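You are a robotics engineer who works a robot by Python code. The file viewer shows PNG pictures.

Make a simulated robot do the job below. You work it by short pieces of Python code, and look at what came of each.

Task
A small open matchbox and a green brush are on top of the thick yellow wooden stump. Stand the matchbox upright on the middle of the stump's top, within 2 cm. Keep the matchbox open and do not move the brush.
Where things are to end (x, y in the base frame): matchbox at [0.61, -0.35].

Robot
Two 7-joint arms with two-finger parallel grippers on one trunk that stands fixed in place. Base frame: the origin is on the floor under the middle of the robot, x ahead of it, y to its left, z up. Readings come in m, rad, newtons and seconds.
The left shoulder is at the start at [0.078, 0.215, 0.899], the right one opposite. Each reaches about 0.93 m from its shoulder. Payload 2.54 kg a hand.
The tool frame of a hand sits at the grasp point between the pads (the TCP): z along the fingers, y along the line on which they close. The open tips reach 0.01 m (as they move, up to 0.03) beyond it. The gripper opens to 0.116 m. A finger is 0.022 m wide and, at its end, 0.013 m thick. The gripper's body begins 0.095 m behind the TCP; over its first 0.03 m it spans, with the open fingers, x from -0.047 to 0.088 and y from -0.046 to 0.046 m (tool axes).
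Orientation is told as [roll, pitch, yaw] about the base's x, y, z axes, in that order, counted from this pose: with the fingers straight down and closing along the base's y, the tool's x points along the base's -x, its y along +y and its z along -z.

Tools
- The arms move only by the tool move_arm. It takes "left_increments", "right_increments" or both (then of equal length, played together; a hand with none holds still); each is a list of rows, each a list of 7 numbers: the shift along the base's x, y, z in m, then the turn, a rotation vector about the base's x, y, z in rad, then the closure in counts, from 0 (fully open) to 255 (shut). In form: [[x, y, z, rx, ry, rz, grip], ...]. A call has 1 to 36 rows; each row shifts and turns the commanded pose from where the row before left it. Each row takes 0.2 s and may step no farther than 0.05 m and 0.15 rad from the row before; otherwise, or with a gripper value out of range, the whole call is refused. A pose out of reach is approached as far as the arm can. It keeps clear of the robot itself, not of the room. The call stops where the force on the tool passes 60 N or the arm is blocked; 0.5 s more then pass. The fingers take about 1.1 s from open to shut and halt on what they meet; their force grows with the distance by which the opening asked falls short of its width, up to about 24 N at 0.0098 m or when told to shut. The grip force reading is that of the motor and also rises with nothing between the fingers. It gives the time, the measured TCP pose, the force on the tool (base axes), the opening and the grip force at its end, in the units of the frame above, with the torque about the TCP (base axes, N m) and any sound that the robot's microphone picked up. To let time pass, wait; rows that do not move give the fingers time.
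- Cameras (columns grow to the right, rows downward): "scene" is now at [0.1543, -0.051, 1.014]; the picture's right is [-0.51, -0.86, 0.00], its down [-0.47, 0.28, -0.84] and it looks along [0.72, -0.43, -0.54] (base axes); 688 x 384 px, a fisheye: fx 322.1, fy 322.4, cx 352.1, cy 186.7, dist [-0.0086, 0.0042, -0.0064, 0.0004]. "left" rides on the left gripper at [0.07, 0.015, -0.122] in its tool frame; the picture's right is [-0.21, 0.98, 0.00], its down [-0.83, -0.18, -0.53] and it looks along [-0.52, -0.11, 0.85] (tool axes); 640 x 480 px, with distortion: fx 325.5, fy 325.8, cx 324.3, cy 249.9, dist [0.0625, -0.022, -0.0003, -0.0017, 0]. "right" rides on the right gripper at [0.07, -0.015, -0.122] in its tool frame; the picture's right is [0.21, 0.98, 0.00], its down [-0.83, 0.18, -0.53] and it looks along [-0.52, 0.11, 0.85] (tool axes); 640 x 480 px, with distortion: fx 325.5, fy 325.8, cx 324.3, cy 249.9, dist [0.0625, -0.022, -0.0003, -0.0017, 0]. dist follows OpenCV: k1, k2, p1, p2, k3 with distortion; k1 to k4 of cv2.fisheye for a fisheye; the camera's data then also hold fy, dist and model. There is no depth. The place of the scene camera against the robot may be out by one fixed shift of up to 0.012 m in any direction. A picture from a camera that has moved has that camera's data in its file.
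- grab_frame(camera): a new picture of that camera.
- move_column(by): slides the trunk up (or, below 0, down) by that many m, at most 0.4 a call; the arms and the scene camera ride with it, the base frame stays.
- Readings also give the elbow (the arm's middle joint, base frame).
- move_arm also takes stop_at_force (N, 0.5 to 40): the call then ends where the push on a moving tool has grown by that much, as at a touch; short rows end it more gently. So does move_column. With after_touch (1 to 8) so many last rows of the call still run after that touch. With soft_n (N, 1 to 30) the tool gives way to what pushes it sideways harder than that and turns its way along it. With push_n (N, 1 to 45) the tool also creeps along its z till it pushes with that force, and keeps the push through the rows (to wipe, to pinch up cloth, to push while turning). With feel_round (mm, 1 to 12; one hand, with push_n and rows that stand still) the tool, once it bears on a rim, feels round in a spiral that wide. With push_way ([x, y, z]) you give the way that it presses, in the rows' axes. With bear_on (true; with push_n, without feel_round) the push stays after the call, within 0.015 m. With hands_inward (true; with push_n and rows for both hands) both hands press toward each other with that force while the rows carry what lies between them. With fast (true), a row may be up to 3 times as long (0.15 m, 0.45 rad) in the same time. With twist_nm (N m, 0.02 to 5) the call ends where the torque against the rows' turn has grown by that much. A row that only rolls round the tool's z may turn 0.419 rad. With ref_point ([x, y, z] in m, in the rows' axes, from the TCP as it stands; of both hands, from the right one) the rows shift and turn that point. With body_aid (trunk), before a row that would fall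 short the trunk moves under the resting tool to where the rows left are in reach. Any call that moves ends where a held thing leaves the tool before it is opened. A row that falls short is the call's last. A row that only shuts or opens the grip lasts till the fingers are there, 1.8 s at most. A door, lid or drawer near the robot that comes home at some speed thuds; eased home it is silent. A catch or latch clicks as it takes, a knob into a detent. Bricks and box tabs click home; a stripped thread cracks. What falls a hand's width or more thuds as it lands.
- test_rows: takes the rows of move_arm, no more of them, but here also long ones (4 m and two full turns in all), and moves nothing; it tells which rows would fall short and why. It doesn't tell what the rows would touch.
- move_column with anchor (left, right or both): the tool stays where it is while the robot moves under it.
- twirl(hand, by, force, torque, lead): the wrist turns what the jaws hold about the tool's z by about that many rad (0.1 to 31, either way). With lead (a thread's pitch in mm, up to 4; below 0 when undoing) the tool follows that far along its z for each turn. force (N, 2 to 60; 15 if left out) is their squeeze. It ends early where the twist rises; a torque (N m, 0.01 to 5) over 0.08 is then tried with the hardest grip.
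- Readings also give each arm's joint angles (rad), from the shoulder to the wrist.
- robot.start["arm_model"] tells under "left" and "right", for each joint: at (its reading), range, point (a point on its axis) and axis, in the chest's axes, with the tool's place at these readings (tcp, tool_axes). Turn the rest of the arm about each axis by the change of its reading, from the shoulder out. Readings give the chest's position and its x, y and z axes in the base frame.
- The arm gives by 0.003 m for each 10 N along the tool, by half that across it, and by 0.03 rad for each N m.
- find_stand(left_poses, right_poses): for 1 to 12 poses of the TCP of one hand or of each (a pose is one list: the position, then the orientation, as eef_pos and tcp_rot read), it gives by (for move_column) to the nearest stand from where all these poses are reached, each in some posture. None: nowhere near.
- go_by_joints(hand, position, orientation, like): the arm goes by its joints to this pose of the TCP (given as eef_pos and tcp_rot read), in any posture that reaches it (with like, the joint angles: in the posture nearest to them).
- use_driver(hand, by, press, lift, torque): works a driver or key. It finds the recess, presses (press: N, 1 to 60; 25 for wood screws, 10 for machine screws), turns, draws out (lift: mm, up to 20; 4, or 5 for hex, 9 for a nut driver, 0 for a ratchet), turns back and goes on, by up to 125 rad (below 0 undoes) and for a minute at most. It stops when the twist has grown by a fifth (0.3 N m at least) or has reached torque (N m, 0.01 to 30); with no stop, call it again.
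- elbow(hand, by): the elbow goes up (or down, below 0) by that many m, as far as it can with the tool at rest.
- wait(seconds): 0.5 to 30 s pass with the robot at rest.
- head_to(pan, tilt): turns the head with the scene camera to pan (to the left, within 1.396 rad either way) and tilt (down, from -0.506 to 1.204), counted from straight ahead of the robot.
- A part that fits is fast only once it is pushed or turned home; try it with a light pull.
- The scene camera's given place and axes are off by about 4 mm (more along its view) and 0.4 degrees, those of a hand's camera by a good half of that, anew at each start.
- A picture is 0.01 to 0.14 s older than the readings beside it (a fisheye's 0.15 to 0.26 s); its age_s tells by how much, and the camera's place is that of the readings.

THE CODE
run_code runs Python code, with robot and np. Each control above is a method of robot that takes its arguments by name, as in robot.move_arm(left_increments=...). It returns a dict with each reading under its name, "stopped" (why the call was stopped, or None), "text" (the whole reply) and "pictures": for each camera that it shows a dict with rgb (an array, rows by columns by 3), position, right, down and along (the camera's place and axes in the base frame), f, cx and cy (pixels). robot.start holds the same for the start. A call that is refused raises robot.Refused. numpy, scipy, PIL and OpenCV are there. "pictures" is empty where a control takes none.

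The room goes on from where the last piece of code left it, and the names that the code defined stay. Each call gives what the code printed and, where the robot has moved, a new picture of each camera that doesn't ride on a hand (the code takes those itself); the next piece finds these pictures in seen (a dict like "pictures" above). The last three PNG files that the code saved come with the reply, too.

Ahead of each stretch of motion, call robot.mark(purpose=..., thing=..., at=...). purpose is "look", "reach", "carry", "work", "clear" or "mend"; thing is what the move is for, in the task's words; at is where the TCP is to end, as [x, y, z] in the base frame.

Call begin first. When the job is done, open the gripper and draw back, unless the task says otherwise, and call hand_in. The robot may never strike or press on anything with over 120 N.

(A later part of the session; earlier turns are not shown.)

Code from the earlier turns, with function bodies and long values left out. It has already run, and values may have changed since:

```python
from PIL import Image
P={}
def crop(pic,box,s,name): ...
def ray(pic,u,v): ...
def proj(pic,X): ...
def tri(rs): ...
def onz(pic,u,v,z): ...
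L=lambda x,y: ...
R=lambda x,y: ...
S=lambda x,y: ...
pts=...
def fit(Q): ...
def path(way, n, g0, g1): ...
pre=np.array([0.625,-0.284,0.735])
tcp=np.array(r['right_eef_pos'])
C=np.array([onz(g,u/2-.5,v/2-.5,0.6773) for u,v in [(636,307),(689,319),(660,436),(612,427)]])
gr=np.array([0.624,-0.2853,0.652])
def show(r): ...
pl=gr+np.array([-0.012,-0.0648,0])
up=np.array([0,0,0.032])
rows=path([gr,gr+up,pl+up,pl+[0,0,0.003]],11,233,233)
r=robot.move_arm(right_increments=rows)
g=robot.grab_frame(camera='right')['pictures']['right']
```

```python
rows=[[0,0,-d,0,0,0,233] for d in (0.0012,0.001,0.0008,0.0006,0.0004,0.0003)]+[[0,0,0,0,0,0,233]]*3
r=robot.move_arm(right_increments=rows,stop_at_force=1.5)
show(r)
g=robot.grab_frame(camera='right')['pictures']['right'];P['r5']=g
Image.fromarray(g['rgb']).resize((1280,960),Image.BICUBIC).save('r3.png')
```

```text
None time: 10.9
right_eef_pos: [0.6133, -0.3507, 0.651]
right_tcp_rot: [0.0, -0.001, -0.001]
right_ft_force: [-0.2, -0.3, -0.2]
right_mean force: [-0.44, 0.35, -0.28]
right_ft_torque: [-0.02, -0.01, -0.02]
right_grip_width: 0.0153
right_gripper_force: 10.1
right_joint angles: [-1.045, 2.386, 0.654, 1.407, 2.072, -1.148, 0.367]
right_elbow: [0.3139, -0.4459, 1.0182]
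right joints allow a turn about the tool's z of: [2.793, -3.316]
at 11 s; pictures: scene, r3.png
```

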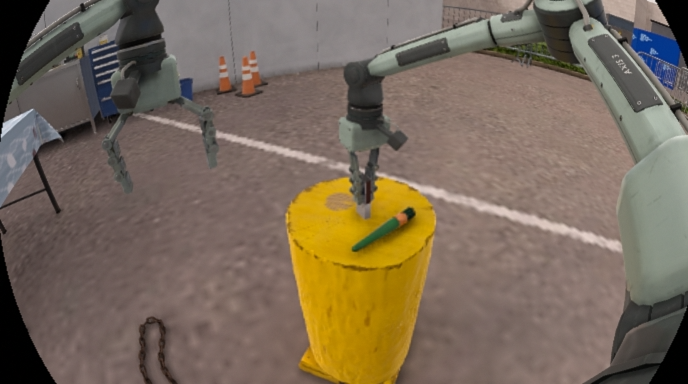

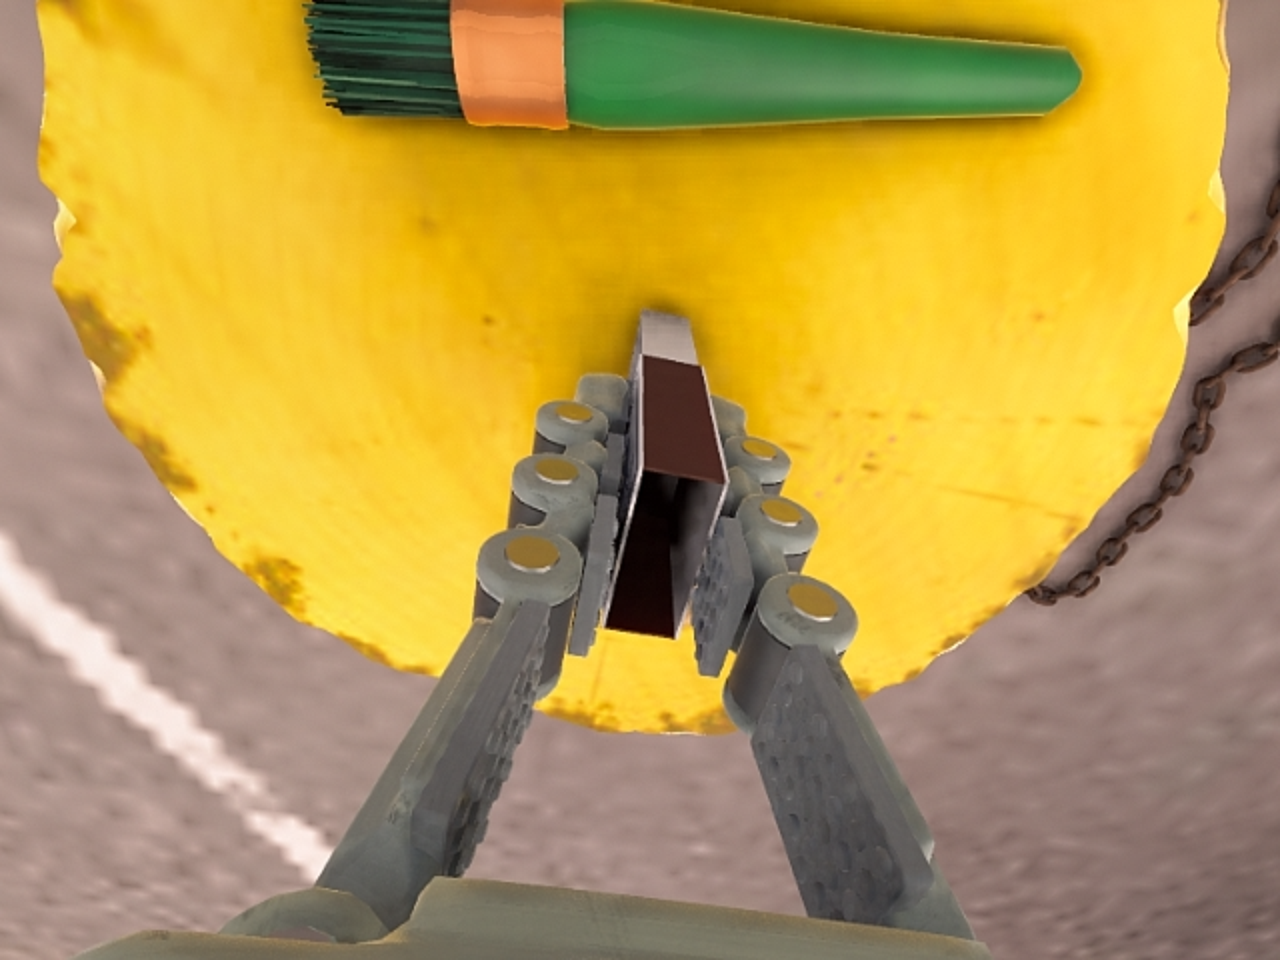

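```python
rows=[[0,0,-0.0004,0,0,0,233]]*5+[[0,0,0,0,0,0,233]]*3
r=robot.move_arm(right_increments=rows,stop_at_force=1.5)
show(r)
g=robot.grab_frame(camera='right')['pictures']['right'];P['r6']=g
Image.fromarray(np.hstack([P[k]['rgb'][130:340,270:400] for k in ('r3','r5','r6')])).resize((1560,840),Image.BICUBIC).save('r3.png')
```

```text
None time: 12.7
right_eef_pos: [0.6117, -0.351, 0.6494]
right_tcp_rot: [0.0, -0.001, -0.001]
right_ft_force: [0.1, -0.2, -0.6]
right_mean force: [0.33, -0.02, -0.03]
right_ft_torque: [0.04, 0.01, 0.01]
right_grip_width: 0.0153
right_gripper_force: 9.9
right_joint angles: [-1.049, 2.384, 0.653, 1.408, 2.07, -1.143, 0.367]
right_elbow: [0.3159, -0.445, 1.0182]
right joints allow a turn about the tool's z of: [2.793, -3.316]
at 13 s; pictures: scene, r3.png
```

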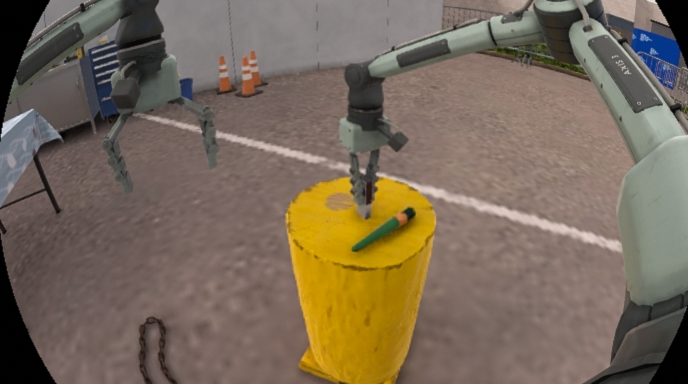

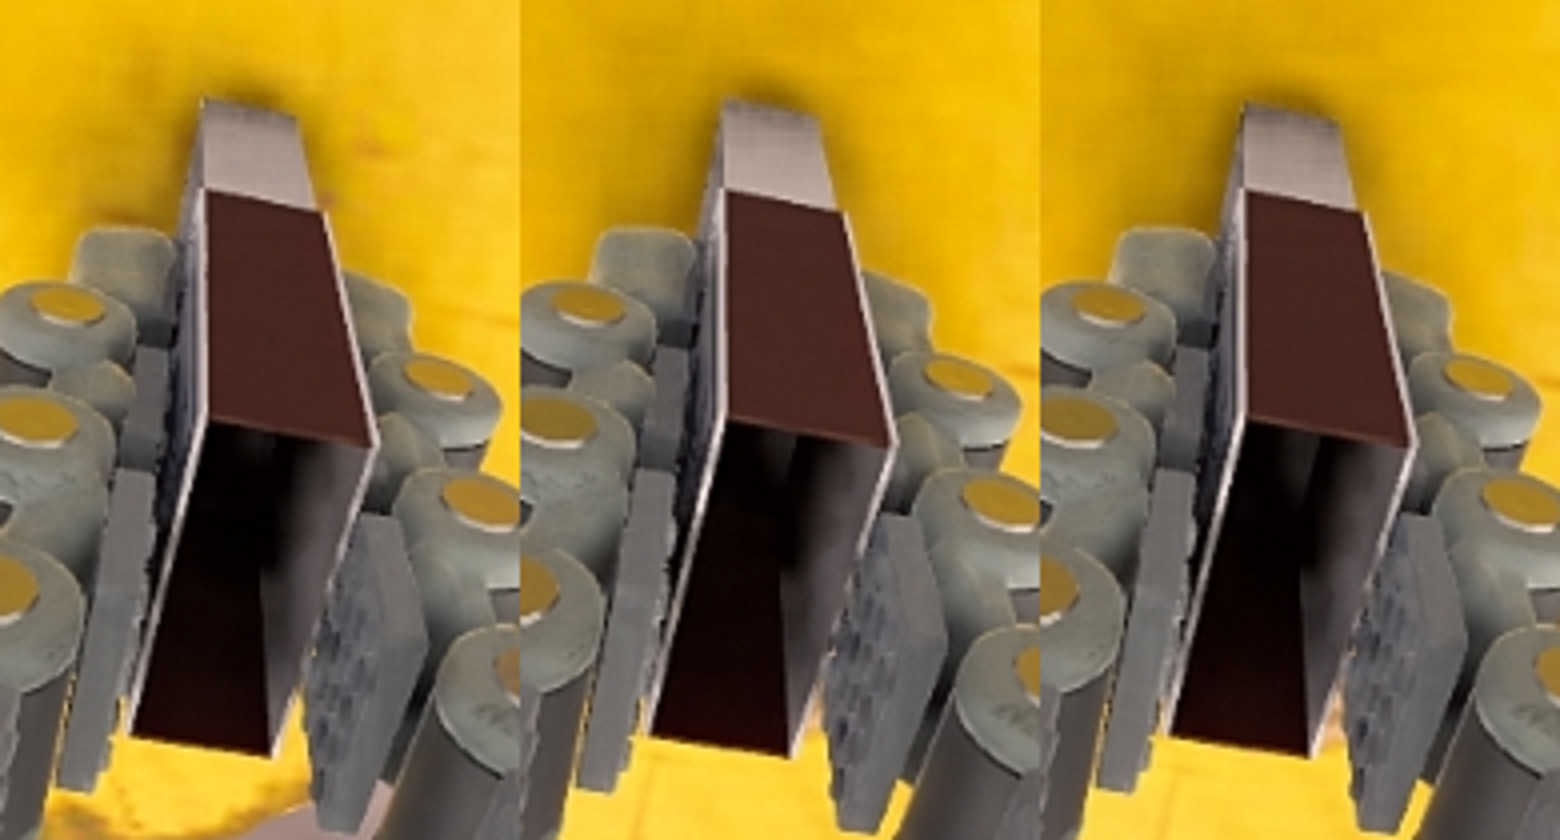

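```python
for k in ('r3','r4','r5','r6'):
    a=P[k]['rgb'].astype(float)
    sat=a[...,2]/a[...,0]
    prof=sat[148:166,324:342]
    top=prof[:3].mean(0);bot=prof[-3:].mean(0)
    e=166-((prof-top)/(bot-top)).sum(0)
    gp=a[172:190,326:344,1];e2=190-((gp-gp[:3].mean(0))/(gp[-3:].mean(0)-gp[:3].mean(0))).sum(0)
    print(k,e.mean().round(2),e2.mean().round(2))
g=P['r3'];print(proj(g,[[0.6078,-0.285,0.5857],[0.6078,-0.285,0.5867]]))
Image.fromarray(np.hstack([P[k]['rgb'][145:195,312:357] for k in ('r3','r4','r5','r6')])).resize((1620,450),Image.BICUBIC).save('r3.png')
crop(robot.grab_frame(camera='left')['pictures']['left'],(0,160,120,280),8,'l3.png')
```

```text
code11:4: RuntimeWarning: invalid value encountered in divide
  sat=a[...,2]/a[...,0]
r3 156.97 180.21
code11:4: RuntimeWarning: divide by zero encountered in divide
  sat=a[...,2]/a[...,0]
r4 156.56 180.25
r5 156.75 180.31
r6 157.93 180.36
[[330.4457 155.7714]
 [330.4733 156.2916]]
at 13 s; pictures: r3.png, l3.png
```

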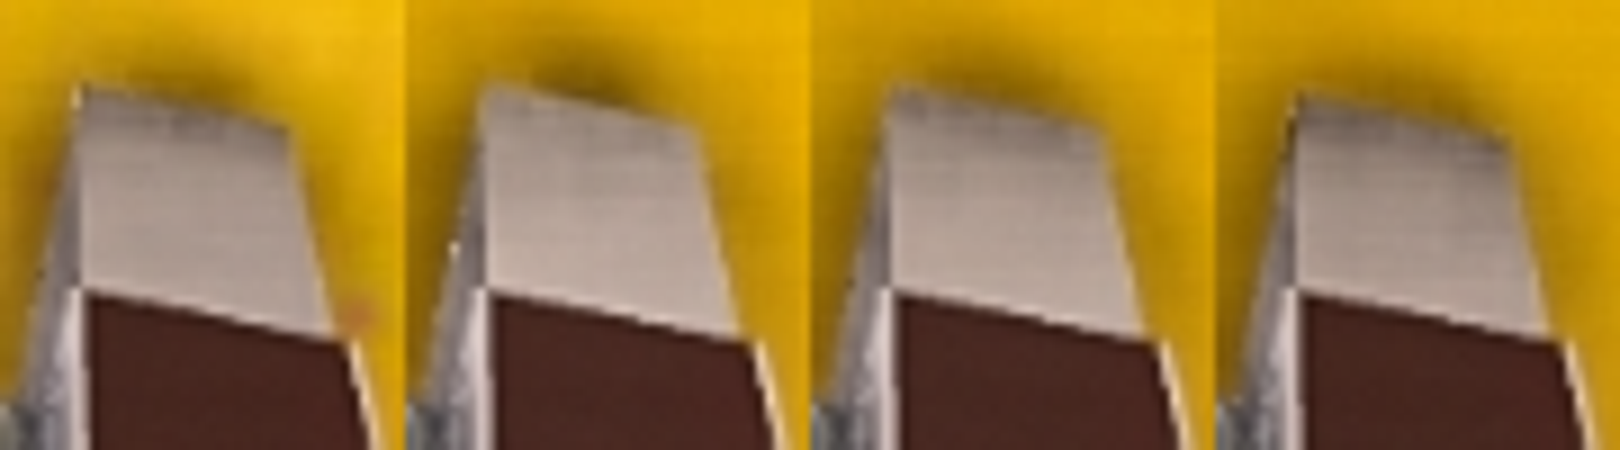

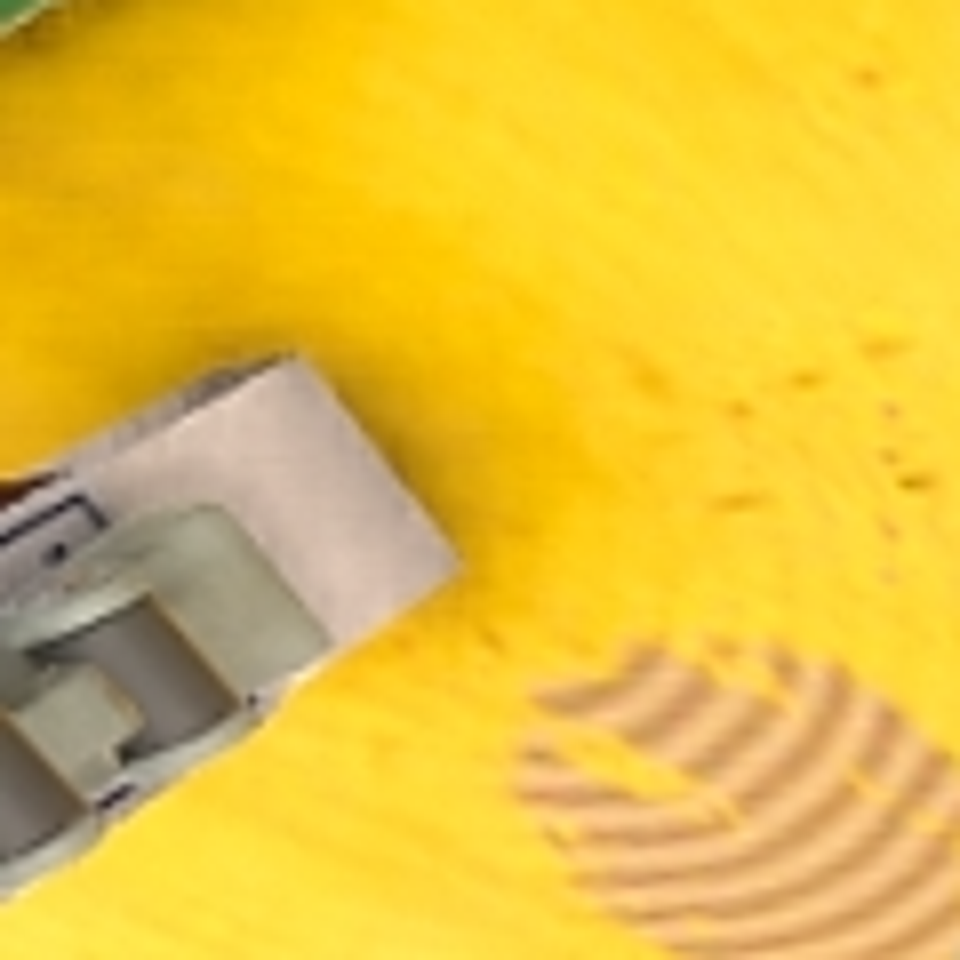

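```python
c=np.array(r['right_eef_pos'])
end=c+[0,0,0.14]
robot.mark(purpose='clear',thing='matchbox',at=end.tolist())
rows=[[0,0,0,0,0,0,k] for k in (222,210,195,175,155,140)]+path([c,end],9,140,0)
r=robot.move_arm(right_increments=rows)
show(r)
g=robot.grab_frame(camera='right')['pictures']['right'];P['r7']=g
Image.fromarray(g['rgb']).resize((1280,960),Image.BICUBIC).save('r3.png')
P['l7']=robot.grab_frame(camera='left')['pictures']['left']
crop(P['l7'],(0,160,120,280),8,'l3.png')
P['s7']=robot.grab_frame(camera='scene')['pictures']['scene']
crop(P['s7'],(270,150,460,290),7,'s3.png')
```

```text
None time: 17.4
right_eef_pos: [0.6128, -0.3503, 0.7882]
right_tcp_rot: [0.002, -0.001, -0.003]
right_ft_force: [-0.3, 0.0, 0.4]
right_ft_torque: [-0.04, -0.02, 0.0]
right_grip_width: 0.1159
right_gripper_force: 0.1
right_joint angles: [-0.841, 2.403, 0.705, 1.335, 2.155, -1.415, 0.321]
right_elbow: [0.2851, -0.4414, 1.0659]
right joints allow a turn about the tool's z of: [2.793, -3.316]
at 17 s; pictures: scene, r3.png, l3.png, s3.png
```

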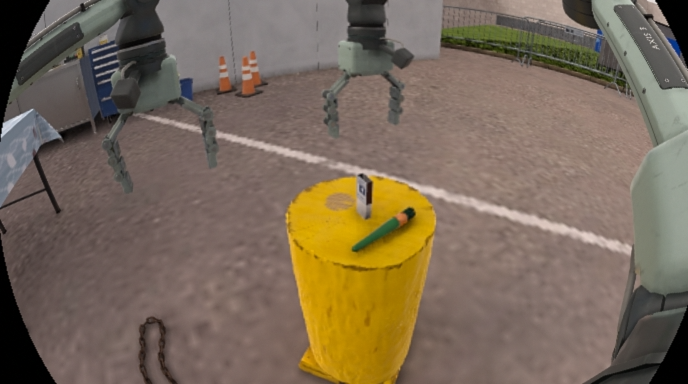

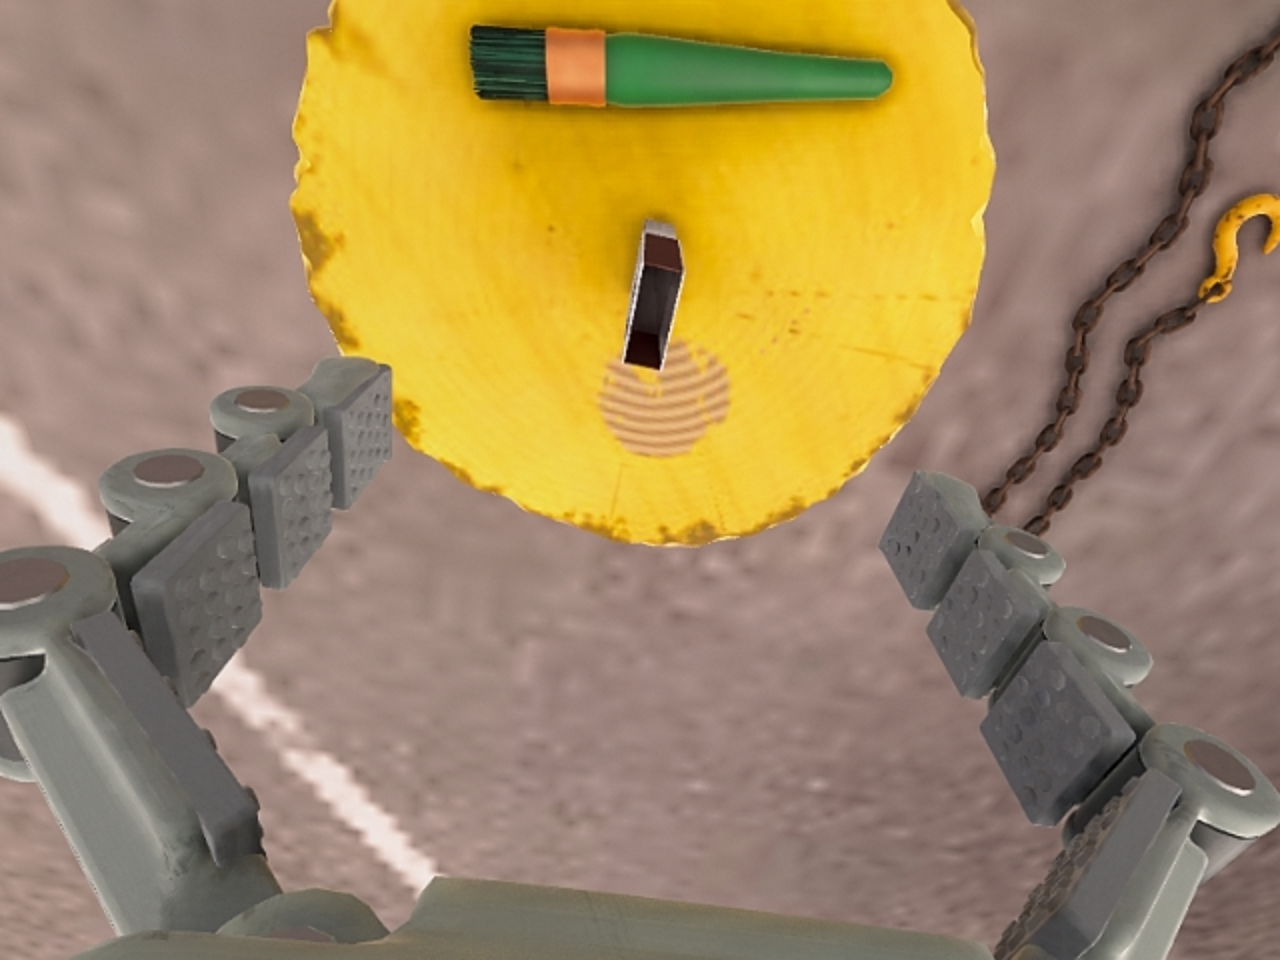

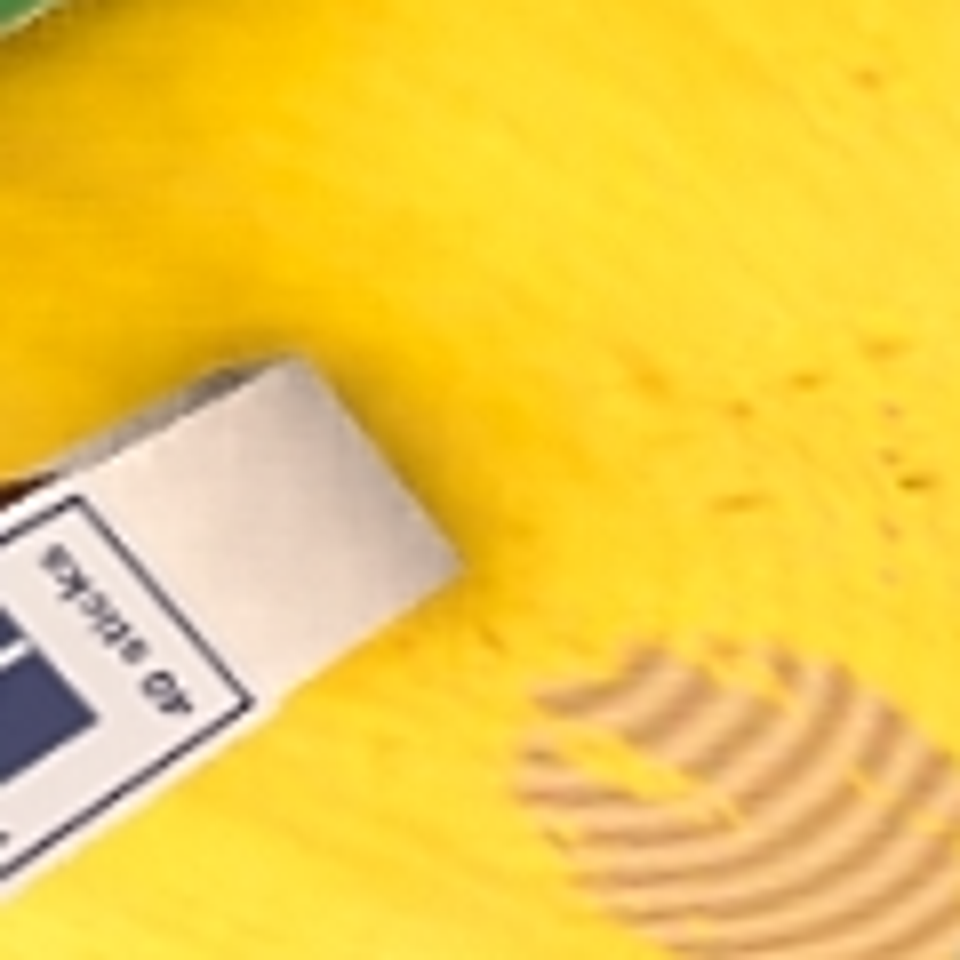

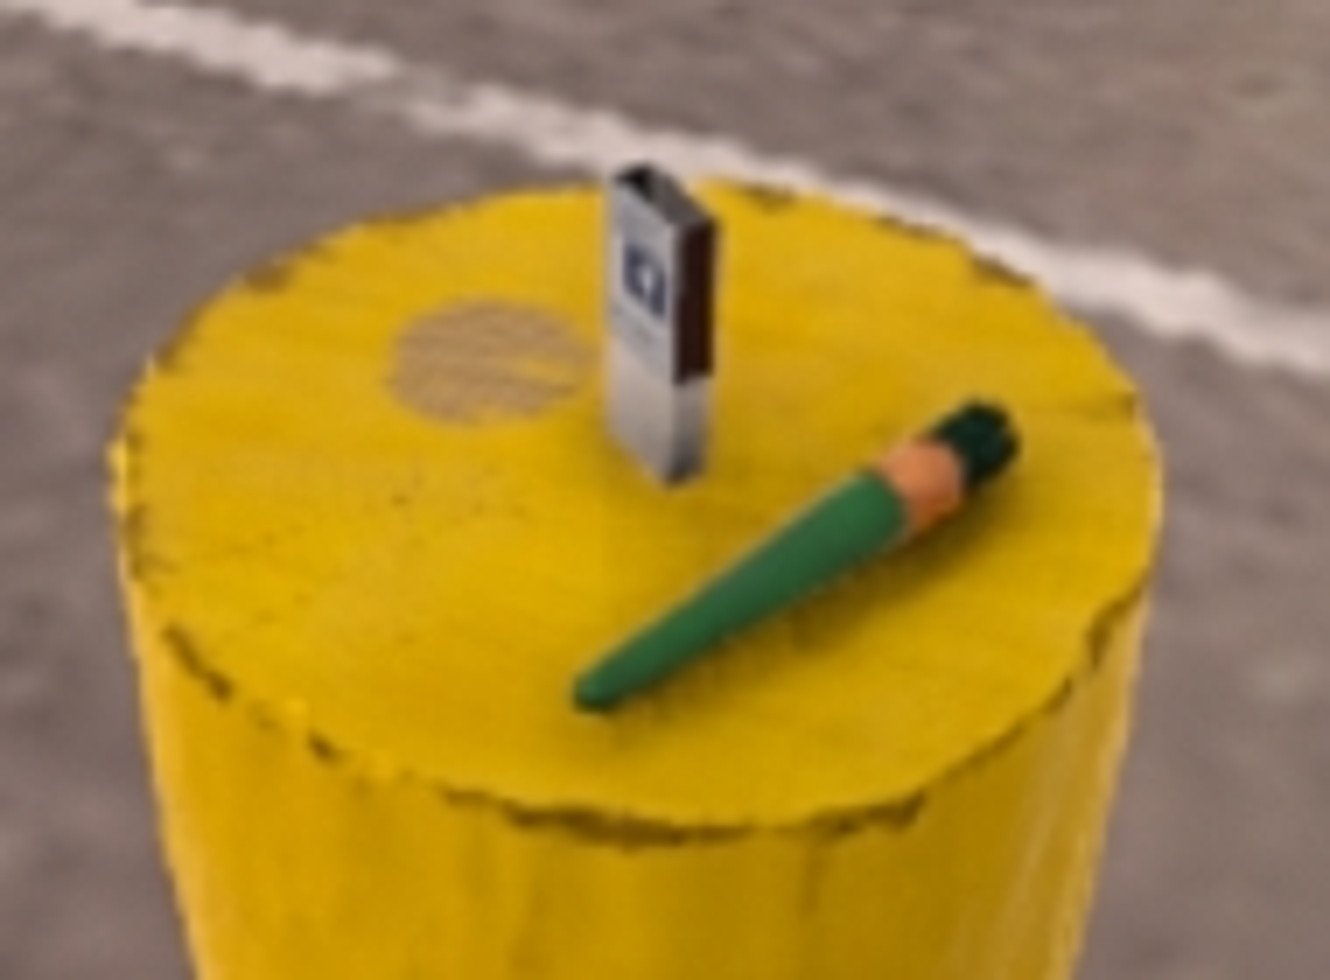

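```python
g=P['r7']
C=np.array([onz(g,u/2-.5,v/2-.5,0.677) for u,v in [(642,262),(684,271),(662,370),(623,362)]]);print(C.mean(0))
rim=[(308,35),(293,130),(291,205),(312,300),(400,435),(480,490),(580,530),(680,547),(780,525),(870,465),(940,370),(980,270),(995,160),(975,35)]
print(fit(np.array([onz(g,u/2-.5,v/2-.5,0.5855) for u,v in rim]))[:2])
b=tri([ray(P['l7'],297/8-.5,160+353/8-.5),ray(g,675/2-.5,226/2-.5)])[0]
s=tri([ray(P['l7'],68/8-.5,160+473/8-.5),ray(g,679/2-.5,240/2-.5)])[0]
print(b,s,s[2]-b[2])
```

```text
[ 0.6122 -0.351   0.677 ]
(array([ 0.6199, -0.3514]), np.float64(0.16075258108009105))
[ 0.5945 -0.3432  0.5814] [ 0.5935 -0.3432  0.6202] 0.03878739409692167
at 17 s; pictures: none, as the robot has not moved
```

Request:
hand_in()

```text
Handed in.
```

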